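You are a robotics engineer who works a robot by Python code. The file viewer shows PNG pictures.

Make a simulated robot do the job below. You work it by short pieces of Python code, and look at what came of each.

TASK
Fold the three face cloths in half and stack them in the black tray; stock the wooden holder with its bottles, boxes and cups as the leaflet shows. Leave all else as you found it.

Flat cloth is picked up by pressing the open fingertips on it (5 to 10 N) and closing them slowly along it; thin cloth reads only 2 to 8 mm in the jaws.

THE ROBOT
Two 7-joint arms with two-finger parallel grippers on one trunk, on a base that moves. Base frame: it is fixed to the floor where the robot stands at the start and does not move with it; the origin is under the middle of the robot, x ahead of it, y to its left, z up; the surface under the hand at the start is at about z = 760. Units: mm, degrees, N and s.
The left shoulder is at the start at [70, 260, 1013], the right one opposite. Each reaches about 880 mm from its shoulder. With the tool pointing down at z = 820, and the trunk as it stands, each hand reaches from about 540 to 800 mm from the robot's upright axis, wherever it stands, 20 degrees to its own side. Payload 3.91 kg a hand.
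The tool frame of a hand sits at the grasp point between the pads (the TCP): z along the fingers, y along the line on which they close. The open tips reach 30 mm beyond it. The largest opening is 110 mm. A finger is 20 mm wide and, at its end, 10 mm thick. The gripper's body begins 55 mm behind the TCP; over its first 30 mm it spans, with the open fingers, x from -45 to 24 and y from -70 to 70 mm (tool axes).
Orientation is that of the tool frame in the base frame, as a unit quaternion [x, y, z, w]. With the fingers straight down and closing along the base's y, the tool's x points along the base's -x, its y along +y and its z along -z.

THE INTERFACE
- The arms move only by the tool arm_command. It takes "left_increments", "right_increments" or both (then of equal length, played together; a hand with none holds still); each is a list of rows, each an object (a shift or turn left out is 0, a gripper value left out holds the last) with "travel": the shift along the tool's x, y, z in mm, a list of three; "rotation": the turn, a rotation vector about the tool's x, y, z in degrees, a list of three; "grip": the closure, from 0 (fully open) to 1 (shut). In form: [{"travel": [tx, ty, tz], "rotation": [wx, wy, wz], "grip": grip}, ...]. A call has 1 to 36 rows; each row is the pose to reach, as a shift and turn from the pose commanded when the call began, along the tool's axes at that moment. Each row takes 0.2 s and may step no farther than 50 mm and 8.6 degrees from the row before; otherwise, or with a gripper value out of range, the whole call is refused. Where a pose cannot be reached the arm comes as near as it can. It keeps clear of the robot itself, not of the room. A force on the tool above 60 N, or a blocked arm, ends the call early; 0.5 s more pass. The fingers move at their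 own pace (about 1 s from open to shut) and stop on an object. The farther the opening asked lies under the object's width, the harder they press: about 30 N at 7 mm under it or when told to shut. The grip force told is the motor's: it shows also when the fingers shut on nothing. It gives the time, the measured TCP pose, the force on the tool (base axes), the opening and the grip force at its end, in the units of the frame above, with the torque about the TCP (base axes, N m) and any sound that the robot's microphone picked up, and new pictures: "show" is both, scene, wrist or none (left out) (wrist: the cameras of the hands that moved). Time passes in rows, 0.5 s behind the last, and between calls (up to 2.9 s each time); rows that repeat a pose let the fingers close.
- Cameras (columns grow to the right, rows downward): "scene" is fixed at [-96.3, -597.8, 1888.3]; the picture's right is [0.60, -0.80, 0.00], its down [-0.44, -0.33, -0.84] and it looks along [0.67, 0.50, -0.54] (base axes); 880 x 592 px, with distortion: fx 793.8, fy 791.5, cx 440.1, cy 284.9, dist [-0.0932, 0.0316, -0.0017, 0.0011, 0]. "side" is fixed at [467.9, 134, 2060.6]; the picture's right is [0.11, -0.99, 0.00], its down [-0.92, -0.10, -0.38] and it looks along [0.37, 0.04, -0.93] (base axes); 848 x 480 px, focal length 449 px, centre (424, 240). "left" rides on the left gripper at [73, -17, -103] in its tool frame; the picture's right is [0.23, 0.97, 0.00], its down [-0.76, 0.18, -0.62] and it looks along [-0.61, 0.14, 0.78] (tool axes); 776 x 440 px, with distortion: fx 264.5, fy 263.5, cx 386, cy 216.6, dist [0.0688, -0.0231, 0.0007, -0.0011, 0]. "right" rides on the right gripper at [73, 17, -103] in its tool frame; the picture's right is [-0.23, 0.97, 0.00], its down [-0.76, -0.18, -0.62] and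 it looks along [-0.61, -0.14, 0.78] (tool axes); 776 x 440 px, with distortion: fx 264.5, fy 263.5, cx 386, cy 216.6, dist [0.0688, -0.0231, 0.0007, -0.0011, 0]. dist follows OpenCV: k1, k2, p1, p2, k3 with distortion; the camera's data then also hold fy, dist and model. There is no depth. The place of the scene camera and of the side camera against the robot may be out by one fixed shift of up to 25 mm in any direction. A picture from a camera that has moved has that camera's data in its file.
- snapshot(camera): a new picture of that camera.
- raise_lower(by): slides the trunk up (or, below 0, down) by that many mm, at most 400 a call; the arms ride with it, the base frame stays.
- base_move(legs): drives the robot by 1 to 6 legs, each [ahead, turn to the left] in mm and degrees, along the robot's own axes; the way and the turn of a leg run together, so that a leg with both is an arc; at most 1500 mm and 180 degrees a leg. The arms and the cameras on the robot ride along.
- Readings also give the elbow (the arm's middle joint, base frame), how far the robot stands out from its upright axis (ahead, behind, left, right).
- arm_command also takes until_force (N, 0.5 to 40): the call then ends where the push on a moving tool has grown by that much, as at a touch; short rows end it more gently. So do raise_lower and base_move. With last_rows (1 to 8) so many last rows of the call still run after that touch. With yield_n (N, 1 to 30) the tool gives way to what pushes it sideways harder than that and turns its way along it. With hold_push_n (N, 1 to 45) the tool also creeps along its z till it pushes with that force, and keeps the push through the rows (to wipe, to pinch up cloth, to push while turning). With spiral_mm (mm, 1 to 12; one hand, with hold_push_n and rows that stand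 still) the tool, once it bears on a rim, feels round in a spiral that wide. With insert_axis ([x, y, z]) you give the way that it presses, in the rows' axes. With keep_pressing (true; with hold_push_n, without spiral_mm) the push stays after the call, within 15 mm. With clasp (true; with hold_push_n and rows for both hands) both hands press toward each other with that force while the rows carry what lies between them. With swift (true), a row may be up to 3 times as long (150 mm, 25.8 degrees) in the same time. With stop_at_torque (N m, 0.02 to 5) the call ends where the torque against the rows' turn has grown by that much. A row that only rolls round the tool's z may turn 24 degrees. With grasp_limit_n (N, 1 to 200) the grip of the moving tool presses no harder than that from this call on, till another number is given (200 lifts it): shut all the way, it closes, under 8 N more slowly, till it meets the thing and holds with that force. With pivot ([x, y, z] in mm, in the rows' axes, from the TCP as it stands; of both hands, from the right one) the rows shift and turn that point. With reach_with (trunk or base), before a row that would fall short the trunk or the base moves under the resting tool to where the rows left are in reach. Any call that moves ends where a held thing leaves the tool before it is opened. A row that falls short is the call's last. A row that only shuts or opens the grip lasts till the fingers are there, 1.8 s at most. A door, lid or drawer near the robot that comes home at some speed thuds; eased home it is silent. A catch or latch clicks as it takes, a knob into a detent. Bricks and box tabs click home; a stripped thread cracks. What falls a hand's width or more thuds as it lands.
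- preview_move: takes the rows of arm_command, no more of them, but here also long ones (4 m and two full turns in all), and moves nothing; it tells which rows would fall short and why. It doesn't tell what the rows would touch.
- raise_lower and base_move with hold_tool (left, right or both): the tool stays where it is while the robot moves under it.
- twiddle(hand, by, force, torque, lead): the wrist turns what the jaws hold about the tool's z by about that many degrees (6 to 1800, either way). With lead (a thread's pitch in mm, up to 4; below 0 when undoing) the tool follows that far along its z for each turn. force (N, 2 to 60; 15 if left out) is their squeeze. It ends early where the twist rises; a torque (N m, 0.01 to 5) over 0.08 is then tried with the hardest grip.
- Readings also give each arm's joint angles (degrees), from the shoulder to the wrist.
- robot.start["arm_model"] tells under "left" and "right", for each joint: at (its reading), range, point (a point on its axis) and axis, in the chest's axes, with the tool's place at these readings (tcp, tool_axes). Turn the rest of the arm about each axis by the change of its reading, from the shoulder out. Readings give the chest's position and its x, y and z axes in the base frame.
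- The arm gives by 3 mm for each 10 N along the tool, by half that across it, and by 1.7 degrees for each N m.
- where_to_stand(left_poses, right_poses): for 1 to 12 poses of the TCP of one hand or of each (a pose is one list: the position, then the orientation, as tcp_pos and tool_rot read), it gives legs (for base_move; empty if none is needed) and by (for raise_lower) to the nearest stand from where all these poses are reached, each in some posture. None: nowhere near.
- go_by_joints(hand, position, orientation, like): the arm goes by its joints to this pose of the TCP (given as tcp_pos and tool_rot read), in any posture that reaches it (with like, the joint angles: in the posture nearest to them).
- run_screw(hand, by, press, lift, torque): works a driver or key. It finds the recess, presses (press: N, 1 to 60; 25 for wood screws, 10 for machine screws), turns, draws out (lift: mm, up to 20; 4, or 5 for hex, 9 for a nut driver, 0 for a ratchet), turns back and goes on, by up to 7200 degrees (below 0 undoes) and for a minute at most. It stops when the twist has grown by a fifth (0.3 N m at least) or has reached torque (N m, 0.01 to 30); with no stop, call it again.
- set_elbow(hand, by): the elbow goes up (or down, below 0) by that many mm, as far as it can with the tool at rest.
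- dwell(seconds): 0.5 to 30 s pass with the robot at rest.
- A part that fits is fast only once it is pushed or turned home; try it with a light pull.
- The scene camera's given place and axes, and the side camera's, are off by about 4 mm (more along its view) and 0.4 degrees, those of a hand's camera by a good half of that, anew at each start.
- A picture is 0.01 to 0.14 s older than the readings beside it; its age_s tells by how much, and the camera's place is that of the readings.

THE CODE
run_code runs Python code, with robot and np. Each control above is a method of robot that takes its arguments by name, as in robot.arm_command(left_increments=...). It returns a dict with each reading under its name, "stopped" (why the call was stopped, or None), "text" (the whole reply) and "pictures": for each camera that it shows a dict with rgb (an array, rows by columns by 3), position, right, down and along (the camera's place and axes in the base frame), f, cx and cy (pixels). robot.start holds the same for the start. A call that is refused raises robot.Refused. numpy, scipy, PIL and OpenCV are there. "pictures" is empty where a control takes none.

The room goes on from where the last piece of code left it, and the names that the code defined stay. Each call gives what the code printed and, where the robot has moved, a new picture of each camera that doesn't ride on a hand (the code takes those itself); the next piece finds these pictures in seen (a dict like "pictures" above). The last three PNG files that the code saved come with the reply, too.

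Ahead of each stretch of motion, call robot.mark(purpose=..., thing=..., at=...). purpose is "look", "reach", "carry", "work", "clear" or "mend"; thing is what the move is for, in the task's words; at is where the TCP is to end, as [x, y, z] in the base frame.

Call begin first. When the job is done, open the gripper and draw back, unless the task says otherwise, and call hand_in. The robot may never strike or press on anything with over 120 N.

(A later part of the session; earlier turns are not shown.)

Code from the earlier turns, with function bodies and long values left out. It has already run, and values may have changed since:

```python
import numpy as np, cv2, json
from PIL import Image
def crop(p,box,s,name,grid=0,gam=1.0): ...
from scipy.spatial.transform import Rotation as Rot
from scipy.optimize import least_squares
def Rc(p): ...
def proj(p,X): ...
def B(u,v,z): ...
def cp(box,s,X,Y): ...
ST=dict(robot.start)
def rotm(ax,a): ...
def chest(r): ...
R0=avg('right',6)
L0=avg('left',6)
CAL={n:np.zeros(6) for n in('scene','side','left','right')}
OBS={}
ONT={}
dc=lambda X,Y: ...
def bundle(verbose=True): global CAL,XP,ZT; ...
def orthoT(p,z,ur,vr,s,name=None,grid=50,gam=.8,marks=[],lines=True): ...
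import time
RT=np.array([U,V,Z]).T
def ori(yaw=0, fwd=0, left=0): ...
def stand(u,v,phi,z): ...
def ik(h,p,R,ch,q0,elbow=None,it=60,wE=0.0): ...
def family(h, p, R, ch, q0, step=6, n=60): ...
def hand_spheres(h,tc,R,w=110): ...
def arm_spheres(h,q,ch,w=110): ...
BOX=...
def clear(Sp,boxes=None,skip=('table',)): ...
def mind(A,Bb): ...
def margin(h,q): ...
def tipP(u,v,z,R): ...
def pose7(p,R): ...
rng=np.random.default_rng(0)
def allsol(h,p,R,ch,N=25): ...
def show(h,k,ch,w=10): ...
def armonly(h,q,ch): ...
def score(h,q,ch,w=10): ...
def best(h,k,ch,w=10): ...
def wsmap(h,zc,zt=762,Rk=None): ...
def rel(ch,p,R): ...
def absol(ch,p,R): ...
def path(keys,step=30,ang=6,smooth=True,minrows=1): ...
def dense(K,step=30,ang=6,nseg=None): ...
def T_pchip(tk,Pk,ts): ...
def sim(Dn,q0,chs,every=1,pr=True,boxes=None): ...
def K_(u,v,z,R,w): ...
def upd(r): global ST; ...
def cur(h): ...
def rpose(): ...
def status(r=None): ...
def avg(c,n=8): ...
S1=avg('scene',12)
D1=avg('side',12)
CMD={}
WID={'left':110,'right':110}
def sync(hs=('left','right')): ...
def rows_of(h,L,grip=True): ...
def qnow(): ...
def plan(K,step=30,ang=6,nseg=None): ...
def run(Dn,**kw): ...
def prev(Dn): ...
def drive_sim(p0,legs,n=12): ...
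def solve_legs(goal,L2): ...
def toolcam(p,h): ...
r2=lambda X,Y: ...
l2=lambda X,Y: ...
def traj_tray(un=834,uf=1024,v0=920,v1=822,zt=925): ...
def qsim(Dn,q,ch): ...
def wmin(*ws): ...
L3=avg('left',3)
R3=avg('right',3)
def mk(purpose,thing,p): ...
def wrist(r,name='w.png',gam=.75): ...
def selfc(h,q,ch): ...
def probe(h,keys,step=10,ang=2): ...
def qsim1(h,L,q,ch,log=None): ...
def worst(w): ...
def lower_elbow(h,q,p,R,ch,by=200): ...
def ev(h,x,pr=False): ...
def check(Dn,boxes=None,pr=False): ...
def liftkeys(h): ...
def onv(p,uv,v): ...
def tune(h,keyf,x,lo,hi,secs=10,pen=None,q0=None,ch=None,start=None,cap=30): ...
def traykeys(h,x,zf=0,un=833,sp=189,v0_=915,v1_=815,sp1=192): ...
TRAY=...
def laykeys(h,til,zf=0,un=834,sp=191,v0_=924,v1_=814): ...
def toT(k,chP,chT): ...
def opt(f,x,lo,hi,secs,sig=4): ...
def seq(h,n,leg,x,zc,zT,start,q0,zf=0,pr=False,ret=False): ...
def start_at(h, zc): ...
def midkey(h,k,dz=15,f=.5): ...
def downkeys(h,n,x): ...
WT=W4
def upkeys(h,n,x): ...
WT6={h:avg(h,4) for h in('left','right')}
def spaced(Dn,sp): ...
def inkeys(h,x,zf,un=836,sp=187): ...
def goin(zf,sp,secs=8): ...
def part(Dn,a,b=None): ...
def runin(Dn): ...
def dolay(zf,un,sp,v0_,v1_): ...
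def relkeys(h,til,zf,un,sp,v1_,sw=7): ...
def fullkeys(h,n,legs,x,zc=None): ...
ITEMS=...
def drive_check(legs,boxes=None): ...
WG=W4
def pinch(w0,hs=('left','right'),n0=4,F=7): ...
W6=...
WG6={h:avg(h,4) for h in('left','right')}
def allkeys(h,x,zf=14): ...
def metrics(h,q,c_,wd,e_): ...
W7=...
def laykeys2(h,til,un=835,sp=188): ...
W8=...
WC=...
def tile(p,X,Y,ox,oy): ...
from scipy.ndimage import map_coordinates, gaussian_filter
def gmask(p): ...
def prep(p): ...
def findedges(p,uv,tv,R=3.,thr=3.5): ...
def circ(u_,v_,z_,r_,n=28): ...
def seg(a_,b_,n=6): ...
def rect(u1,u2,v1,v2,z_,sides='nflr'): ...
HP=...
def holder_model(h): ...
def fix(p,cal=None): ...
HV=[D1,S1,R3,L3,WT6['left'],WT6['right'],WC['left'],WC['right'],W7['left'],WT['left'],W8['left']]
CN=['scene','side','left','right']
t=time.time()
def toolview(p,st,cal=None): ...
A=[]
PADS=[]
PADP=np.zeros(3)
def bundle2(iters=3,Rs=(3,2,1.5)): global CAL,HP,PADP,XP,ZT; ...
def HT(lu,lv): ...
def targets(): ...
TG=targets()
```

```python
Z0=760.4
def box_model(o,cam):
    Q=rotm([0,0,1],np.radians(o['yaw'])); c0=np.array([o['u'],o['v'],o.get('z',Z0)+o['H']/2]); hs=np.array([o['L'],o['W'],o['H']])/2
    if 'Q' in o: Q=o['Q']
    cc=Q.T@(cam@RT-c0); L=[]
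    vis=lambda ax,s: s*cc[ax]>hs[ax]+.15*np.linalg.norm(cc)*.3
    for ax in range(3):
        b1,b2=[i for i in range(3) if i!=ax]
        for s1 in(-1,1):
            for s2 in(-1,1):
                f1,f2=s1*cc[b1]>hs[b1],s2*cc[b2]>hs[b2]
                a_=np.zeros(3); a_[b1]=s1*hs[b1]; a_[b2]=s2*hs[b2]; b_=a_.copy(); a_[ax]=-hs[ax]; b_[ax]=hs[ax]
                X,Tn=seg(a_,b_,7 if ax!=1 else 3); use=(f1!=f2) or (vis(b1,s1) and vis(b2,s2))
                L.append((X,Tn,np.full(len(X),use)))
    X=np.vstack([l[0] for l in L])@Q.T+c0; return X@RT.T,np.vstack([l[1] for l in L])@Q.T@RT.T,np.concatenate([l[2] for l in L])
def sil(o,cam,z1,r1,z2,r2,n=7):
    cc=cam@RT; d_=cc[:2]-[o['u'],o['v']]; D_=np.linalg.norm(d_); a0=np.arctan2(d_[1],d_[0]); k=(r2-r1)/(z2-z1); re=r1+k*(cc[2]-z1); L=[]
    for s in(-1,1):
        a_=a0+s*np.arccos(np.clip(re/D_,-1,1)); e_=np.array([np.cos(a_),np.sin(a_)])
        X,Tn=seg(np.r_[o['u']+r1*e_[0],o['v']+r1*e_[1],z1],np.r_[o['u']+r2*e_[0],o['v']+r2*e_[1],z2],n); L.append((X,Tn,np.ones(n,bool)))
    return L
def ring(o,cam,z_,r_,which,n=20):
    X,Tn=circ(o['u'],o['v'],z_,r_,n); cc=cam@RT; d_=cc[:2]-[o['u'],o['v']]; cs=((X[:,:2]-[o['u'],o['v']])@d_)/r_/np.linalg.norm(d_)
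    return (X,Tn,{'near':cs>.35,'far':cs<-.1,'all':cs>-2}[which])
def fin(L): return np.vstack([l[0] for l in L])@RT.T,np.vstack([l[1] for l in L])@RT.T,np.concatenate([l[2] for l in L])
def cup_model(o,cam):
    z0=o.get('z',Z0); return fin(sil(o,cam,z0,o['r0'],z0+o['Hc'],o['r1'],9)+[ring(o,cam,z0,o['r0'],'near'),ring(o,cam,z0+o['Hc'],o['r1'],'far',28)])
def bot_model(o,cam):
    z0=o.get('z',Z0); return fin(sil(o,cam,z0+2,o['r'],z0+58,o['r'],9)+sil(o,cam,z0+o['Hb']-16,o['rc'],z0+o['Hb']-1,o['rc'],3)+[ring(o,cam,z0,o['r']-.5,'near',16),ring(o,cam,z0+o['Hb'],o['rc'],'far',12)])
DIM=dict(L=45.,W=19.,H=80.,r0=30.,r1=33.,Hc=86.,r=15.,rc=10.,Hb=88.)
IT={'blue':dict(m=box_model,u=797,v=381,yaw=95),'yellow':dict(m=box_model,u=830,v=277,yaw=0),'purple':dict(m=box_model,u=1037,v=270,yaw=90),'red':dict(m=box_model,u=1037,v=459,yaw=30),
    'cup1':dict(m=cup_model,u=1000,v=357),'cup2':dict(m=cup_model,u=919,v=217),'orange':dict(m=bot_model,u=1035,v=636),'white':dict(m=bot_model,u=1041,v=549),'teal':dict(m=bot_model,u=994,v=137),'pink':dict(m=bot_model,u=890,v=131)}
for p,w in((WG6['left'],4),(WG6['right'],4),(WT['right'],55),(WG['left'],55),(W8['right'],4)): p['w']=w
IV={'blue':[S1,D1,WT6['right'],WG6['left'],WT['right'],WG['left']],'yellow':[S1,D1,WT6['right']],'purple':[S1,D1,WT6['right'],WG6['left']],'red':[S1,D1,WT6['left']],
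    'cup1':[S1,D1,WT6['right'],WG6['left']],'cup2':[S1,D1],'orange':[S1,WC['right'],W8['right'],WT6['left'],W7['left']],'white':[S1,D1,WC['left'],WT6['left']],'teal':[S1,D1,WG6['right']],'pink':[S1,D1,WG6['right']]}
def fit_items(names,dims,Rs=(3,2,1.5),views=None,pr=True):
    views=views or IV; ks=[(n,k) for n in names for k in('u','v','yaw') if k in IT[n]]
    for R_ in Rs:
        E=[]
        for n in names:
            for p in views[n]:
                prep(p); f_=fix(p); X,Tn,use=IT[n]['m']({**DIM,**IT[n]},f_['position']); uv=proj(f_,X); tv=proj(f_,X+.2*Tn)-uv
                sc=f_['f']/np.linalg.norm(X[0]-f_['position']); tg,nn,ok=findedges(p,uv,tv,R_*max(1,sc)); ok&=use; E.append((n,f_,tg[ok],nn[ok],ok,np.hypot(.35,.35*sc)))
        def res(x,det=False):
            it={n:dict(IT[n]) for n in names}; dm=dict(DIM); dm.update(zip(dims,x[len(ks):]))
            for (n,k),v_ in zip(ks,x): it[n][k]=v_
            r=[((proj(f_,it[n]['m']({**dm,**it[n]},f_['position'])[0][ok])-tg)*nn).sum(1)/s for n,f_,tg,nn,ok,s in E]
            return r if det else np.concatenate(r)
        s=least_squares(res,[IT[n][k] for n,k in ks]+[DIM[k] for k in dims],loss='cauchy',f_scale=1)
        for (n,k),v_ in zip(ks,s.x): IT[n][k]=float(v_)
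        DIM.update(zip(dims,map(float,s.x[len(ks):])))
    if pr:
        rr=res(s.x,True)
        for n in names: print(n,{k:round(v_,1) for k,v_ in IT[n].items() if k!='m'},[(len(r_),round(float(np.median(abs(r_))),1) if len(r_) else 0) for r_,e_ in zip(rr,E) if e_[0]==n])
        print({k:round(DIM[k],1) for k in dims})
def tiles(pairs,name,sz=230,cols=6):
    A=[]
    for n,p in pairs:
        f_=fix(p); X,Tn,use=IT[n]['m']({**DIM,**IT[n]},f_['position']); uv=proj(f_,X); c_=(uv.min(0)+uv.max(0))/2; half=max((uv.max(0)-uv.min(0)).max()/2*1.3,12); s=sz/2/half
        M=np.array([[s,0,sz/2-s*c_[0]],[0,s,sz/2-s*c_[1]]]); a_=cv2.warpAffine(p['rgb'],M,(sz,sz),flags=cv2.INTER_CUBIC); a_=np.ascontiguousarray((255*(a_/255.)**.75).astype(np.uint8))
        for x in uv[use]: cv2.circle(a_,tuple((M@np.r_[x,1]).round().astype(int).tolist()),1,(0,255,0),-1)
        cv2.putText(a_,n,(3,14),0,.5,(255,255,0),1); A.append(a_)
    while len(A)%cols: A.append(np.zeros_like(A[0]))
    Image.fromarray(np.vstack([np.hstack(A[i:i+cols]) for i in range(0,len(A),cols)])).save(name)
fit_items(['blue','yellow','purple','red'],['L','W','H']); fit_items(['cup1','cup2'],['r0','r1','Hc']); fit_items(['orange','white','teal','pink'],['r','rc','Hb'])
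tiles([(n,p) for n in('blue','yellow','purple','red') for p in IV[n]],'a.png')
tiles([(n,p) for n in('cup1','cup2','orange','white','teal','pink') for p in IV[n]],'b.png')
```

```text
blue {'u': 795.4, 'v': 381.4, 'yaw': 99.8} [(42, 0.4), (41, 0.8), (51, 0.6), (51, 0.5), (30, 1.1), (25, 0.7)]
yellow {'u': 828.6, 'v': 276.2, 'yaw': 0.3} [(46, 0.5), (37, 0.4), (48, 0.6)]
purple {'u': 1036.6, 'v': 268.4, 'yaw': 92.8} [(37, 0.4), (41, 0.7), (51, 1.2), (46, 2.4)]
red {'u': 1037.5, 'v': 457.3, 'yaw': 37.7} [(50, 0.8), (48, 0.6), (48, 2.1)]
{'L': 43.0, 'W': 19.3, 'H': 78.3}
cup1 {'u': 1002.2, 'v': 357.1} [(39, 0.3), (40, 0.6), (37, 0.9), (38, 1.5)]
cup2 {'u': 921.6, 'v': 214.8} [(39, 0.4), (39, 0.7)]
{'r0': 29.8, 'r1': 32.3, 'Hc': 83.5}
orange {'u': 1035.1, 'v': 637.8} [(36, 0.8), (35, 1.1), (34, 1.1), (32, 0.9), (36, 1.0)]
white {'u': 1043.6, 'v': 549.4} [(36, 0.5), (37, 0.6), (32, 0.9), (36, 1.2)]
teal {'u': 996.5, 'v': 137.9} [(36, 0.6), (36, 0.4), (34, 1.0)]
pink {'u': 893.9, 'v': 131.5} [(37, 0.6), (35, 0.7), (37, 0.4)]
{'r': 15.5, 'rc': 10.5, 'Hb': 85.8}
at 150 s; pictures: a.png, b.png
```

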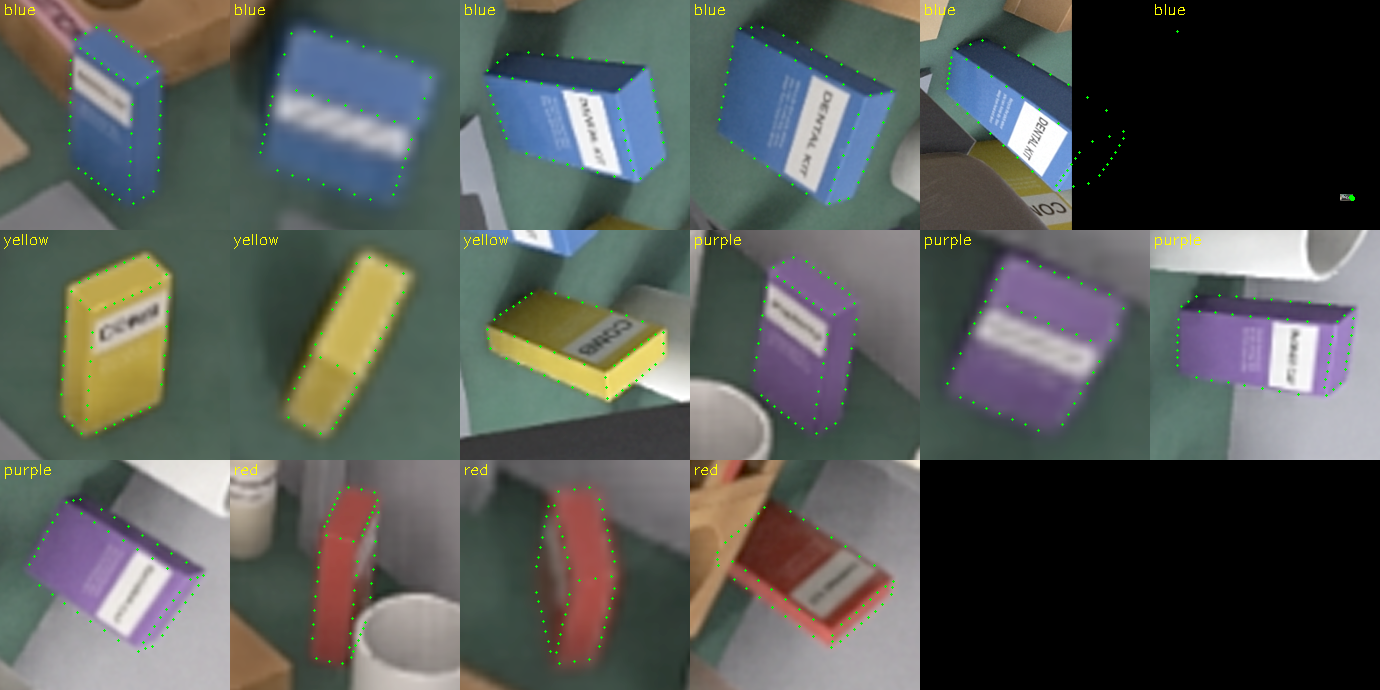

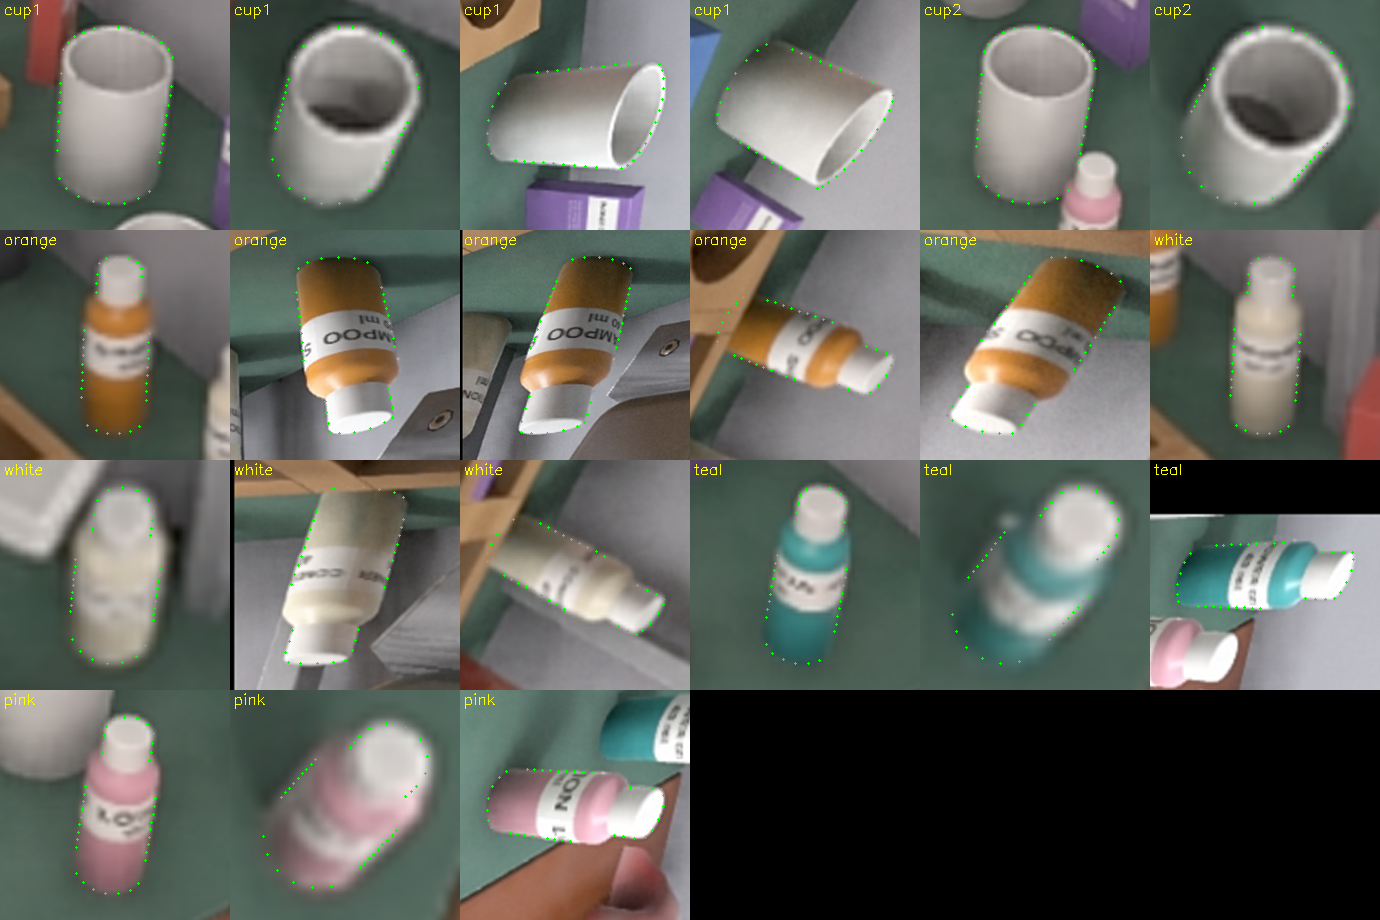

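```python
def Rg(d,t): return RT@rotm([0,0,1],np.radians(d))@rotm([0,1,0],np.radians(-t))@np.diag([-1.,1,-1])
GO=15.
def G_(u,v,z,d,t,w):
    R=Rg(d,t); return (B(u,v,z)-GO*R[:,2],R,w)
def back(u,v,z,d,t,w,s):   # s mm back along the fingers
    k=G_(u,v,z,d,t,w); return (k[0]-s*k[1][:,2],k[1],w)
JOB=[('red','red',37.7,90,30,825,40,[(990,500,872,70)]),
     ('purple','purple',2,0,30,825,70,[(1010,280,922,0),(905,440,915,0),(903,600,880,0)]),
     ('yellow','yellow',0,90,30,825,40,[(850,300,922,10),(890,440,915,60)]),
     ('blue','blue',10,0,30,825,70,[(810,420,872,5),(850,600,872,0)]),
     ('cup2','cupL',0,0,30,826,90,[(890,260,925,0),(850,480,925,0),(865,680,900,0)]),
     ('cup1','cupR',0,0,30,826,90,[(985,375,870,0)]),
     ('orange','orange',15,15,28,812,50,[(1025,645,905,15,45),(860,690,905,15,40)]),
     ('white','white',15,10,28,812,50,[(1030,552,905,15,45),(860,610,905,15,40)]),
     ('teal','teal',0,10,30,812,50,[(970,160,905,0),(850,480,880,10)]),
     ('pink','pink',0,10,30,812,50,[(880,160,865,0)])]
def jobkeys(j):
    n,tg,d0,d1,t_,gz,w,via=j; o=IT[n]; tu,tv=TG[tg]
    K=[back(o['u'],o['v'],gz+15,d0,t_,w,55),G_(o['u'],o['v'],gz,d0,t_,w),G_(o['u'],o['v'],gz+42,d0,t_,w)]
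    K+=[G_(x[0],x[1],x[2],x[3],x[4] if len(x)>4 else t_,w) for x in via]
    K+=[G_(tu,tv,gz+42,d1,t_,w),G_(tu,tv,gz+5,d1,t_,w),back(tu,tv,gz+20,d1,t_,w,55)]
    return K
def simall(st,zc,pr=False,low=True):
    ch=stand(*st,zc); k0=G_(930,520,890,35,35,40); q,e_=ik('right',k0[0],k0[1],ch,[25,10,-35,100,-10,-80,70]); out=[]; last=k0
    for j in JOB:
        if low: q,de=lower_elbow('right',q,last[0],last[1],ch)
        K=[last]+jobkeys(j); q,w=qsim1('right',dense({'right':K},50,10)['right'],q,ch); last=K[-1]; out.append((j[0][:3],)+worst(w))
        if pr: print(j[0],{k:v for k,v in w.items() if v<30},q.round())
    return out
t=time.time()
for st in((319,522,35),(300,500,20),(260,470,20),(300,440,15),(340,560,15),(280,540,8)):
    for zc in(1282,1220):
        o=simall(st,zc); print(st,zc,min(x[2] for x in o),' '.join(f'{a_}:{b_[:4]}{c_}' for a_,b_,c_ in o))
print(time.time()-t)
```

```text
Traceback (most recent call last):
  File "code89", line 34, in <module>
    o=simall(st,zc); print(st,zc,min(x[2] for x in o),' '.join(f'{a_}:{b_[:4]}{c_}' for a_,b_,c_ in o))
  File "code89", line 27, in simall
    if low: q,de=lower_elbow('right',q,last[0],last[1],ch)
                 ~~~~~~~~~~~^^^^^^^^^^^^^^^^^^^^^^^^^^^^^^
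  File "code34", line 3, in lower_elbow
    F=family(h,p,R,ch,q,step=8,n=22); i=int(np.argmin([np.abs(f-q).max() for f in F]))
                                            ~~~~~~~~~^^^^^^^^^^^^^^^^^^^^^^^^^^^^^^^^
ValueError: attempt to get argmin of an empty sequence
at 150 s; pictures: none, as the robot has not moved
```

```python
_le=lower_elbow
def lower_elbow(*a_,**k_):
    try: return _le(*a_,**k_)
    except ValueError: return a_[1],0
t=time.time()
for st in((319,522,35),(300,500,20),(340,480,20),(340,420,15),(380,560,15),(380,480,5)):
    for zc in(1282,1220):
        o=simall(st,zc); print(st,zc,min(x[2] for x in o),' '.join(f'{a_}:{b_[:4]}{c_}' for a_,b_,c_ in o))
print(time.time()-t)
```

```text
(319, 522, 35) 1282 -1817 red:err-1154 pur:err-1060 yel:err-1653 blu:err-1817 cup:cam-10 cup:shel13 ora:shel9 whi:post-5 tea:cam5 pin:cam19
(319, 522, 35) 1220 -4084 red:err-3195 pur:err-2969 yel:err-3874 blu:err-4084 cup:err-2269 cup:err-104 ora:err-23 whi:err-514 tea:err-134 pin:err-1205
(300, 500, 20) 1282 -10 red:cam-3 pur:cam-10 yel:cam-9 blu:cam8 cup:cam-1 cup:shel15 ora:shel7 whi:post-5 tea:cam5 pin:cam10
(300, 500, 20) 1220 -1692 red:err-459 pur:err-599 yel:err-1591 blu:err-1692 cup:err-1053 cup:shel14 ora:shel9 whi:post-5 tea:cam-16 pin:cam-17
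(340, 480, 20) 1282 -161 red:err-161 pur:shel11 yel:cam-8 blu:cam8 cup:cam-2 cup:shel14 ora:shel7 whi:post-5 tea:cam1 pin:cam11
(340, 480, 20) 1220 -2437 red:err-936 pur:err-1045 yel:err-2437 blu:err-1906 cup:err-1949 cup:marg11 ora:shel8 whi:post-5 tea:cam-19 pin:cam-17
(340, 420, 15) 1282 -9725 red:cam-12 pur:err-1310 yel:err-725 blu:cam4 cup:marg10 cup:shel16 ora:err-9725 whi:post-5 tea:cam14 pin:cam11
(340, 420, 15) 1220 -3684 red:err-2432 pur:err-3684 yel:err-837 blu:err-1518 cup:err-1302 cup:shel15 ora:shel7 whi:post-5 tea:cam-12 pin:cam-17
(380, 560, 15) 1282 -4521 red:err-547 pur:err-478 yel:err-1158 blu:err-4521 cup:cam-10 cup:shel13 ora:shel8 whi:post-5 tea:cam2 pin:cam16
(380, 560, 15) 1220 -7411 red:err-2862 pur:err-2687 yel:err-7411 blu:err-4072 cup:err-2127 cup:cam3 ora:shel10 whi:err-357 tea:err-154 pin:err-503
(380, 480, 5) 1282 -4869 red:err-2041 pur:err-2807 yel:err-4869 blu:marg11 cup:cam11 cup:shel12 ora:shel-1 whi:post-5 tea:cam6 pin:cam10
(380, 480, 5) 1220 -3933 red:err-620 pur:err-61 yel:err-3381 blu:err-3933 cup:err-1755 cup:shel13 ora:shel8 whi:post-5 tea:cam-17 pin:cam-17
5.368696212768555
at 150 s; pictures: none, as the robot has not moved
```

```python
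IT['post']=dict(m=box_model,u=1072.,v=520.,yaw=0.,L=20.,W=20.,H=372.)
def pv(p,name,box,s):
    f_=fix(p); a_=crop(p,box,s,name,gam=.65)
    for du in(-1,1):
        for dv in(-1,1):
            X=np.array([B(IT['post']['u']+du*IT['post']['L']/2,IT['post']['v']+dv*IT['post']['W']/2,z_) for z_ in np.linspace(760,1130,25)])
            for x in proj(f_,X): cv2.circle(a_,tuple(((x-box[:2]+.5)*s).astype(int).tolist()),1,(0,255,0),-1)
    return a_
a1=pv(S1,'a.png',(505,210,585,380),4); a2=pv(D1,'a.png',(430,110,510,280),4); a3=pv(WT6['left'],'a.png',(480,110,776,337),3)[:680]; 
Image.fromarray(np.hstack([a1,a2,a3])).save('a.png')
crop(WC['right'],(0,200,120,440),4,'b.png',gam=.6)
```

```text
at 150 s; pictures: a.png, b.png
```

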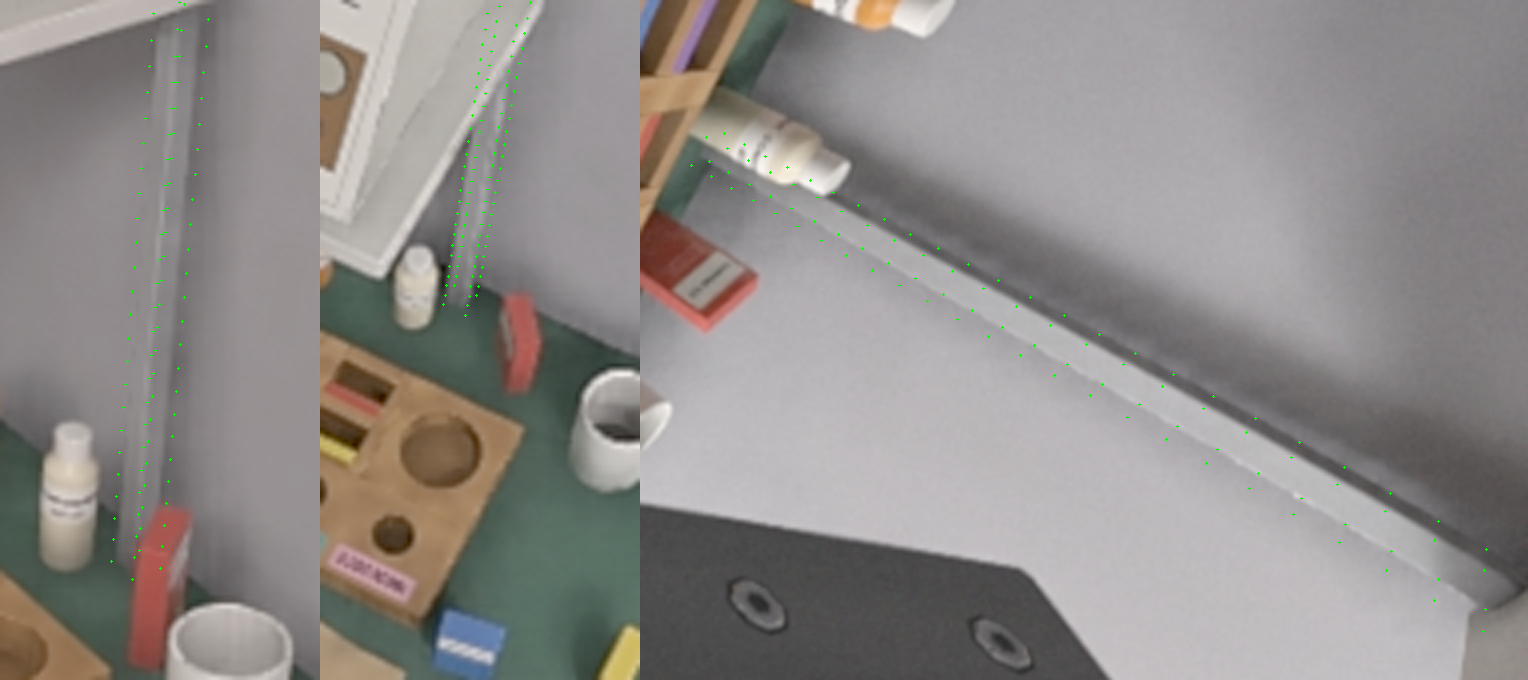

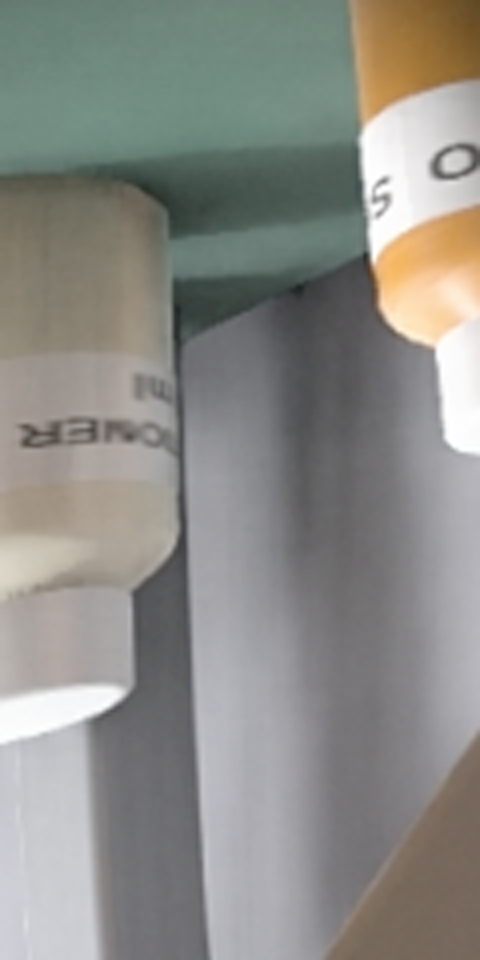

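```python
BOX['post']=([1064,511,760],[1084,531,1130])
JOB=[('red','red',37.7,90,30,825,40,[(990,500,868,70)]),
     ('purple','purple',2,0,30,825,70,[(960,292,868,0),(897,370,868,0),(905,600,868,0)]),
     ('yellow','yellow',0,90,30,825,40,[(880,340,868,15),(900,460,868,65)]),
     ('blue','blue',10,0,30,825,70,[(825,440,868,5),(862,600,868,0)]),
     ('cup2','cupL',0,0,30,826,90,[(875,330,868,0),(850,480,868,5),(858,680,868,5)]),
     ('cup1','cupR',0,0,30,826,90,[(985,385,868,0)]),
     ('orange','orange',10,15,28,812,50,[(1025,640,908,12,50),(880,680,908,15,50)]),
     ('white','white',-12,10,28,812,46,[(1030,555,908,0,50),(880,610,908,10,50)]),
     ('teal','teal',0,10,30,812,50,[(945,240,856,0),(845,430,856,10)]),
     ('pink','pink',0,10,30,812,50,[(865,300,856,5)])]
t=time.time()
for st in((319,522,35),(300,500,22),(270,480,22),(300,470,15),(330,520,15),(250,500,12)):
    for zc in(1282,1330):
        o=simall(st,zc); print(st,zc,min(x[2] for x in o),' '.join(f'{a_}:{b_[:4]}{c_}' for a_,b_,c_ in o))
print(time.time()-t)
```

```text
(319, 522, 35) 1282 -1817 red:err-1154 pur:err-1060 yel:err-1653 blu:err-1817 cup:cam5 cup:shel13 ora:shel8 whi:post10 tea:cam9 pin:cam19
(319, 522, 35) 1330 -1034 red:cam-3 pur:marg10 yel:err-54 blu:err-1034 cup:body16 cup:shel12 ora:shel1 whi:shel-2 tea:body13 pin:err-830
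(300, 500, 22) 1282 -11 red:cam-11 pur:cam6 yel:cam11 blu:cam8 cup:cam6 cup:shel15 ora:shel7 whi:post10 tea:cam8 pin:cam12
(300, 500, 22) 1330 -3885 red:cam-5 pur:body7 yel:err-3885 blu:body14 cup:shel22 cup:shel19 ora:shel-4 whi:post10 tea:body27 pin:marg10
(270, 480, 22) 1282 7 red:wall23 pur:cam9 yel:cam18 blu:cam11 cup:cam12 cup:shel18 ora:shel7 whi:post10 tea:cam16 pin:cam10
(270, 480, 22) 1330 -1163 red:wall23 pur:body18 yel:body17 blu:body16 cup:shel27 cup:shel19 ora:err-1163 whi:post10 tea:body34 pin:body19
(300, 470, 15) 1282 -12297 red:marg20 pur:cam9 yel:marg12 blu:cam5 cup:cam14 cup:shel17 ora:err-12297 whi:post10 tea:cam19 pin:cam10
(300, 470, 15) 1330 -11216 red:wall23 pur:body18 yel:marg10 blu:body12 cup:marg10 cup:shel18 ora:err-10752 whi:err-11216 tea:marg10 pin:err-106
(330, 520, 15) 1282 -550 red:err-550 pur:marg10 yel:marg10 blu:err-159 cup:cam5 cup:shel15 ora:shel7 whi:post10 tea:cam8 pin:cam13
(330, 520, 15) 1330 -8 red:cam-5 pur:shel13 yel:body9 blu:body11 cup:shel22 cup:shel18 ora:shel-8 whi:post10 tea:body24 pin:marg10
(250, 500, 12) 1282 -18141 red:wall23 pur:marg23 yel:cam9 blu:cam7 cup:marg10 cup:shel19 ora:err-3567 whi:err-18141 tea:err-11461 pin:err-12888
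(250, 500, 12) 1330 -43573 red:wall23 pur:marg10 yel:marg10 blu:body9 cup:err-6316 cup:shel19 ora:err-8079 whi:err-8210 tea:err-42065 pin:err-43573
5.49066686630249
at 150 s; pictures: none, as the robot has not moved
```

```python
leg=[[-62,-13]]; sN=drive_sim(rpose(),leg,30)[-1]; print(np.round(sN))
for zc in(1282,1300):
    o=simall(sN,zc); print(zc,' '.join(f'{a_}:{b_[:4]}{c_}' for a_,b_,c_ in o))
chN=stand(*sN,ST['chest position'][2]); chn=chest(ST)
kL=toT(G_(590,770,880,-8,38,110),chN,chn); kR=toT(G_(880,520,885,30,30,40),chN,chn)
Dn=plan({'left':[midkey('left',kL,14,.4),kL],'right':[midkey('right',kR,10,.4),kR]},step=30,ang=7)
if check(Dn,{**TRAY,**ITEMS}):
    mk('reach','red box',G_(1037.5,457.3,825,37.7,30,0)[0])
    r=run(Dn,show='wrist'); WA=wrist(r)
    drive_check(leg)
```

```text
[265. 492.  22.]
1282 red:wall23 pur:cam6 yel:cam11 blu:cam7 cup:cam11 cup:shel17 ora:shel8 whi:post10 tea:cam15 pin:cam9
1300 red:cam16 pur:marg10 yel:cam16 blu:cam15 cup:cam19 cup:shel19 ora:shel4 whi:post10 tea:cam25 pin:cam16
sim left 10 rows [-13 -23  -3 133  23 -89 -62] {'marg': 10, 'cam': 28, 'body': 6, 'rimN': 37.0}
sim right 10 rows [ 25 -14  26 100 -84 -97  50] {'shelf': 0, 'leaf': 21, 'marg': 10, 'body': 21, 'rimR': 37.0}
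arms 42
preview: every row is in reach
at 150 s; pictures: scene, side
```

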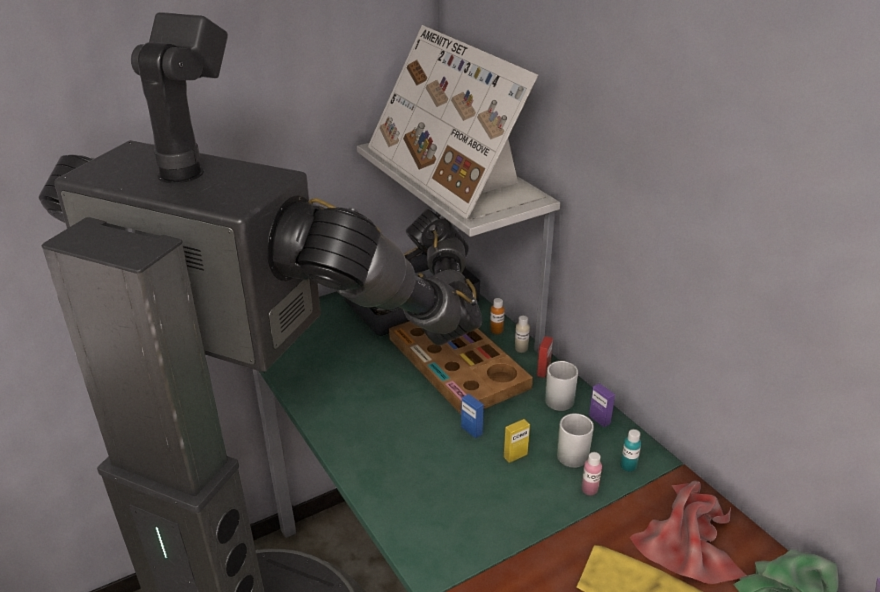

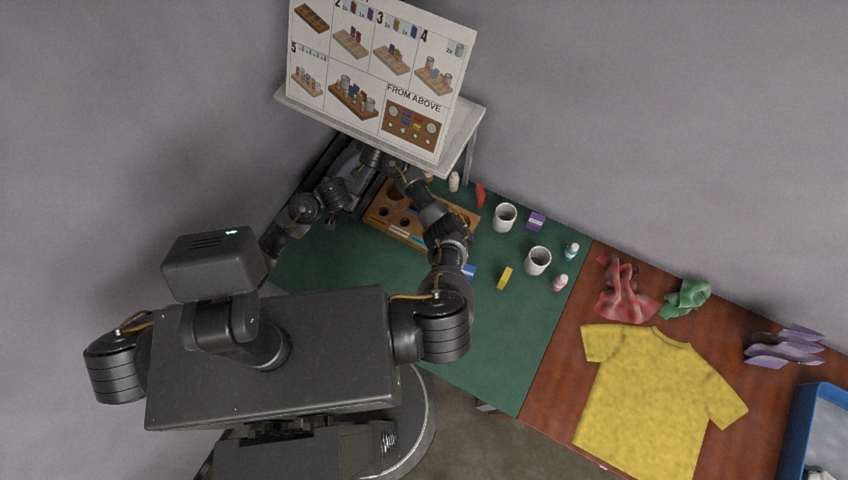

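```python
def tune2(h,keyf,x,lo,hi,secs=6,cap=28,boxes=None,pen=None,sig=None,start=None,q0=None,ch=None,bm=10):
    q0=qnow()[h] if q0 is None else q0; ch=ch or chest(ST); start=start or (*CMD[h],WID[h]); lo=np.array(lo,float); hi=np.array(hi,float); sig=(hi-lo)/7
    def f(x,pr=False):
        lg=[]; q,w=qsim1(h,dense({h:[start]+keyf(x)},40,7)[h],q0,ch,lg)
        if boxes:
            for (qq,cl,Sp) in lg:
                for k_,v_ in clear(Sp[16:],boxes,skip=()).items(): w[k_]=min(w.get(k_,1e9),v_+bm)
        if pr: print(h,np.round(x),{k:v for k,v in w.items() if v<35},q.round())
        return min(min(w.values()),cap)-(pen(x,q) if pen else 0)
    x=np.array(x,float); fx=f(x); t=time.time()
    while time.time()-t<secs:
        y=np.clip(x+rng.normal(0,1,len(x))*sig*(rng.random(len(x))<.4),lo,hi); g=f(y)
        if g>fx: x,fx=y,g
    f(x,True); return x
kf=lambda x:[G_(x[0],x[1],x[2],x[3],x[4],40),G_(x[5],x[6],x[7],x[8],x[9],40)]
xR=tune2('right',kf,[950,740,878,35,38,900,640,880,40,35],[900,690,865,15,25,870,590,865,20,25],[990,780,890,60,45,940,680,895,60,42],boxes={**TRAY,**ITEMS},pen=lambda x,q:.1*abs(q[4]+5))
kl=lambda x:[G_(x[0],x[1],x[2],x[3],x[4],70),G_(x[5],x[6],x[7],x[8],x[9],110)]
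xL=tune2('left',kl,[720,810,875,20,35,590,840,880,10,40],[680,780,865,0,25,560,800,865,-5,30],[770,850,890,40,45,630,870,895,30,45],boxes=TRAY,pen=lambda x,q:.1*x[8])
Dn=plan({'left':kl(xL),'right':kf(xR)},step=30,ang=7)
if check(Dn,{**TRAY,**ITEMS}):
    mk('reach','red box',G_(1037.5,457.3,825,37.7,30,0)[0])
    r=run(Dn,show='wrist'); WA=wrist(r)
    drive_check(leg)
```

```text
right [900. 776. 865.  15.  45. 870. 590. 895.  20.  42.] {} [ 11.  32. -33. 126. -20. -91.  75.]
left [705. 807. 877.  22.  35. 572. 808. 886.   3.  41.] {'wallL': 28, 'marg': 34, 'body': 28} [ -5.  14. -48. 136.  43. -80. -26.]
sim left 11 rows [ -8  10 -43 136  42 -80 -32] {'wallL': 26, 'marg': 34, 'body': 28, 'rimN': 34.0, 'rimR': 38.0}
sim right 11 rows [ 11  32 -33 126 -19 -91  75] {'rimR': 30.0}
arms 7
preview: every row is in reach
t 152.9 stopped None robot (np.float64(319.4), np.float64(521.7), 35.4) trunk 1282.3 out [520.0, 280.0, 340.0, 530.0]
  left tcp [561.3 806.9 896.8] tip [580.9 808.  874.1] z [ 0.65  0.04 -0.76] w 110.0 gf 0.1 F [0.3 0.1 0.3] q [-13   3 -35 136  36 -81 -38] E [176. 736. 908.] wallL 104.0
  right tcp [861.3 586.6 905.3] tip [880.2 593.5 883. ] z [ 0.63  0.23 -0.74] w 40.5 gf 0.1 F [-0.2  1.9  1.6] q [ 12  33 -34 126 -18 -91  75] E [712. 247. 967.] shelf 82.0
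  >> ["left joints allow a turn about the tool's z of: [360.0, -30.0]", "right joints allow a turn about the tool's z of: [100.0, -260.0]"]
end [265.2 491.8  22.4] {'r:blue': 38.0}
at 153 s; pictures: scene, side, w.png
```

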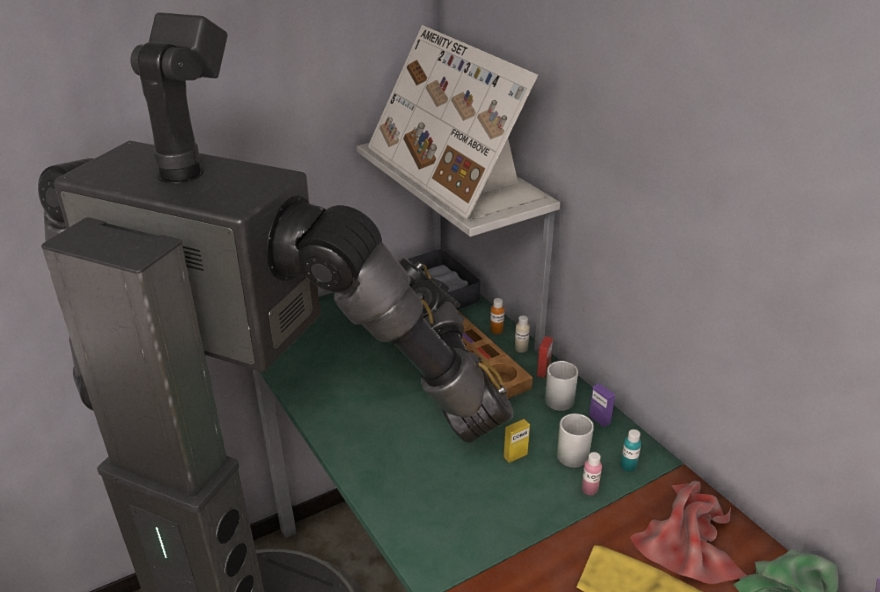

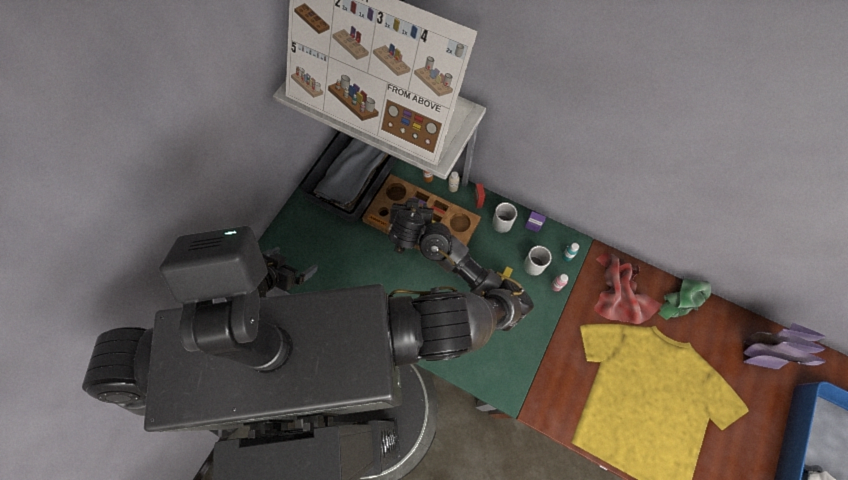

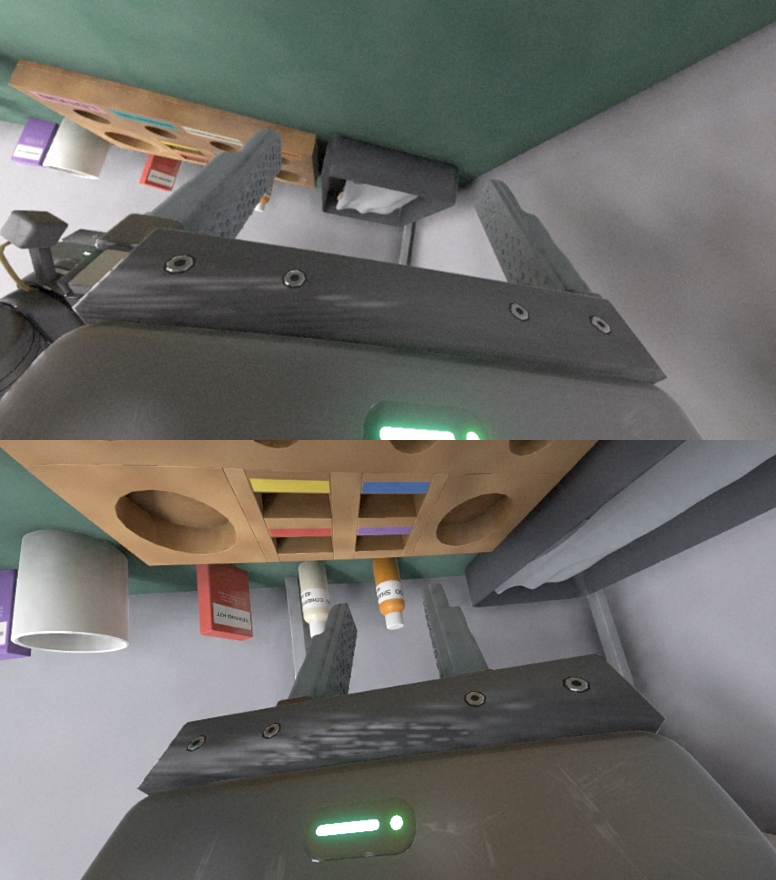

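```python
def hshot(h='right',n=5):
    p=avg(h,n); p['w']=ST[h+'_gripper_width']; p['st']=dict(ST); return p
RA=hshot()
r=upd(robot.base_move(legs=leg)); sync(); status()
RB=hshot(); LB=hshot('left'); S8=avg('scene',8); D8=avg('side',8)
Image.fromarray(np.vstack([LB['rgb'],RB['rgb']])).save('w.png')
A=[orthoT(p,788,(760,1110),(740,1000),2.2,gam=.55) for p in(S8,D8)]
Image.fromarray(np.hstack(A)).save('a.png')
def holder_fit(views,free=('cu','cv','yaw'),Rs=(4,2.5,1.5),name=None):
    hp=dict(HP)
    for R_ in Rs:
        E=[]; X,Tn=holder_model(hp)
        for p in views:
            prep(p); f_=fix(p); uv=proj(f_,X); tv=proj(f_,X+.2*Tn)-uv; tg,n,ok=findedges(p,uv,tv,R_); E.append((f_,tg[ok],n[ok],ok))
        def res(x):
            Xh=holder_model({**hp,**dict(zip(free,x))})[0]; return np.concatenate([((proj(f_,Xh[ok])-tg)*n).sum(1) for f_,tg,n,ok in E])
        s=least_squares(res,[hp[k] for k in free],loss='cauchy',f_scale=.5); hp.update(zip(free,s.x))
    print('holder',{k:round(hp[k]-HP[k],2) for k in free},'n',len(s.fun),'med',np.median(abs(s.fun)).round(2)); return hp
for p in(RA,RB):
    holder_fit([p]); holder_fit([p],('cu','cv','yaw','z'))
holder_fit([RA,RB],('cu','cv','yaw','z'));
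```

```text
t 154.8 stopped None robot (np.float64(265.7), np.float64(489.9), 22.4) trunk 1282.3 out [510.0, 280.0, 340.0, 530.0]
  left tcp [564.9 716.3 896.6] tip [584.3 713.  874. ] z [ 0.65 -0.11 -0.75] w 110.0 gf 0.0 F [0.5 0.2 0.3] q [-13   2 -35 136  38 -81 -40] E [174. 733. 907.] wallL 177.0
  right tcp [807.9 434.5 905.3] tip [827.8 436.9 883. ] z [ 0.66  0.08 -0.74] w 40.5 gf 0.1 F [0.4 1.8 1.8] q [ 12  33 -34 126 -19 -91  75] E [588. 136. 968.] shelf 152.0
holder {'cu': np.float64(0.41), 'cv': np.float64(0.23), 'yaw': np.float64(0.06)} n 194 med 0.31
holder {'cu': np.float64(0.58), 'cv': np.float64(0.24), 'yaw': np.float64(0.06), 'z': np.float64(-0.18)} n 193 med 0.28
holder {'cu': np.float64(0.06), 'cv': np.float64(0.15), 'yaw': np.float64(0.06)} n 266 med 0.18
holder {'cu': np.float64(-0.01), 'cv': np.float64(0.1), 'yaw': np.float64(0.05), 'z': np.float64(0.06)} n 265 med 0.18
holder {'cu': np.float64(0.37), 'cv': np.float64(0.25), 'yaw': np.float64(0.04), 'z': np.float64(-0.11)} n 460 med 0.24
at 155 s; pictures: scene, side, w.png, a.png
```

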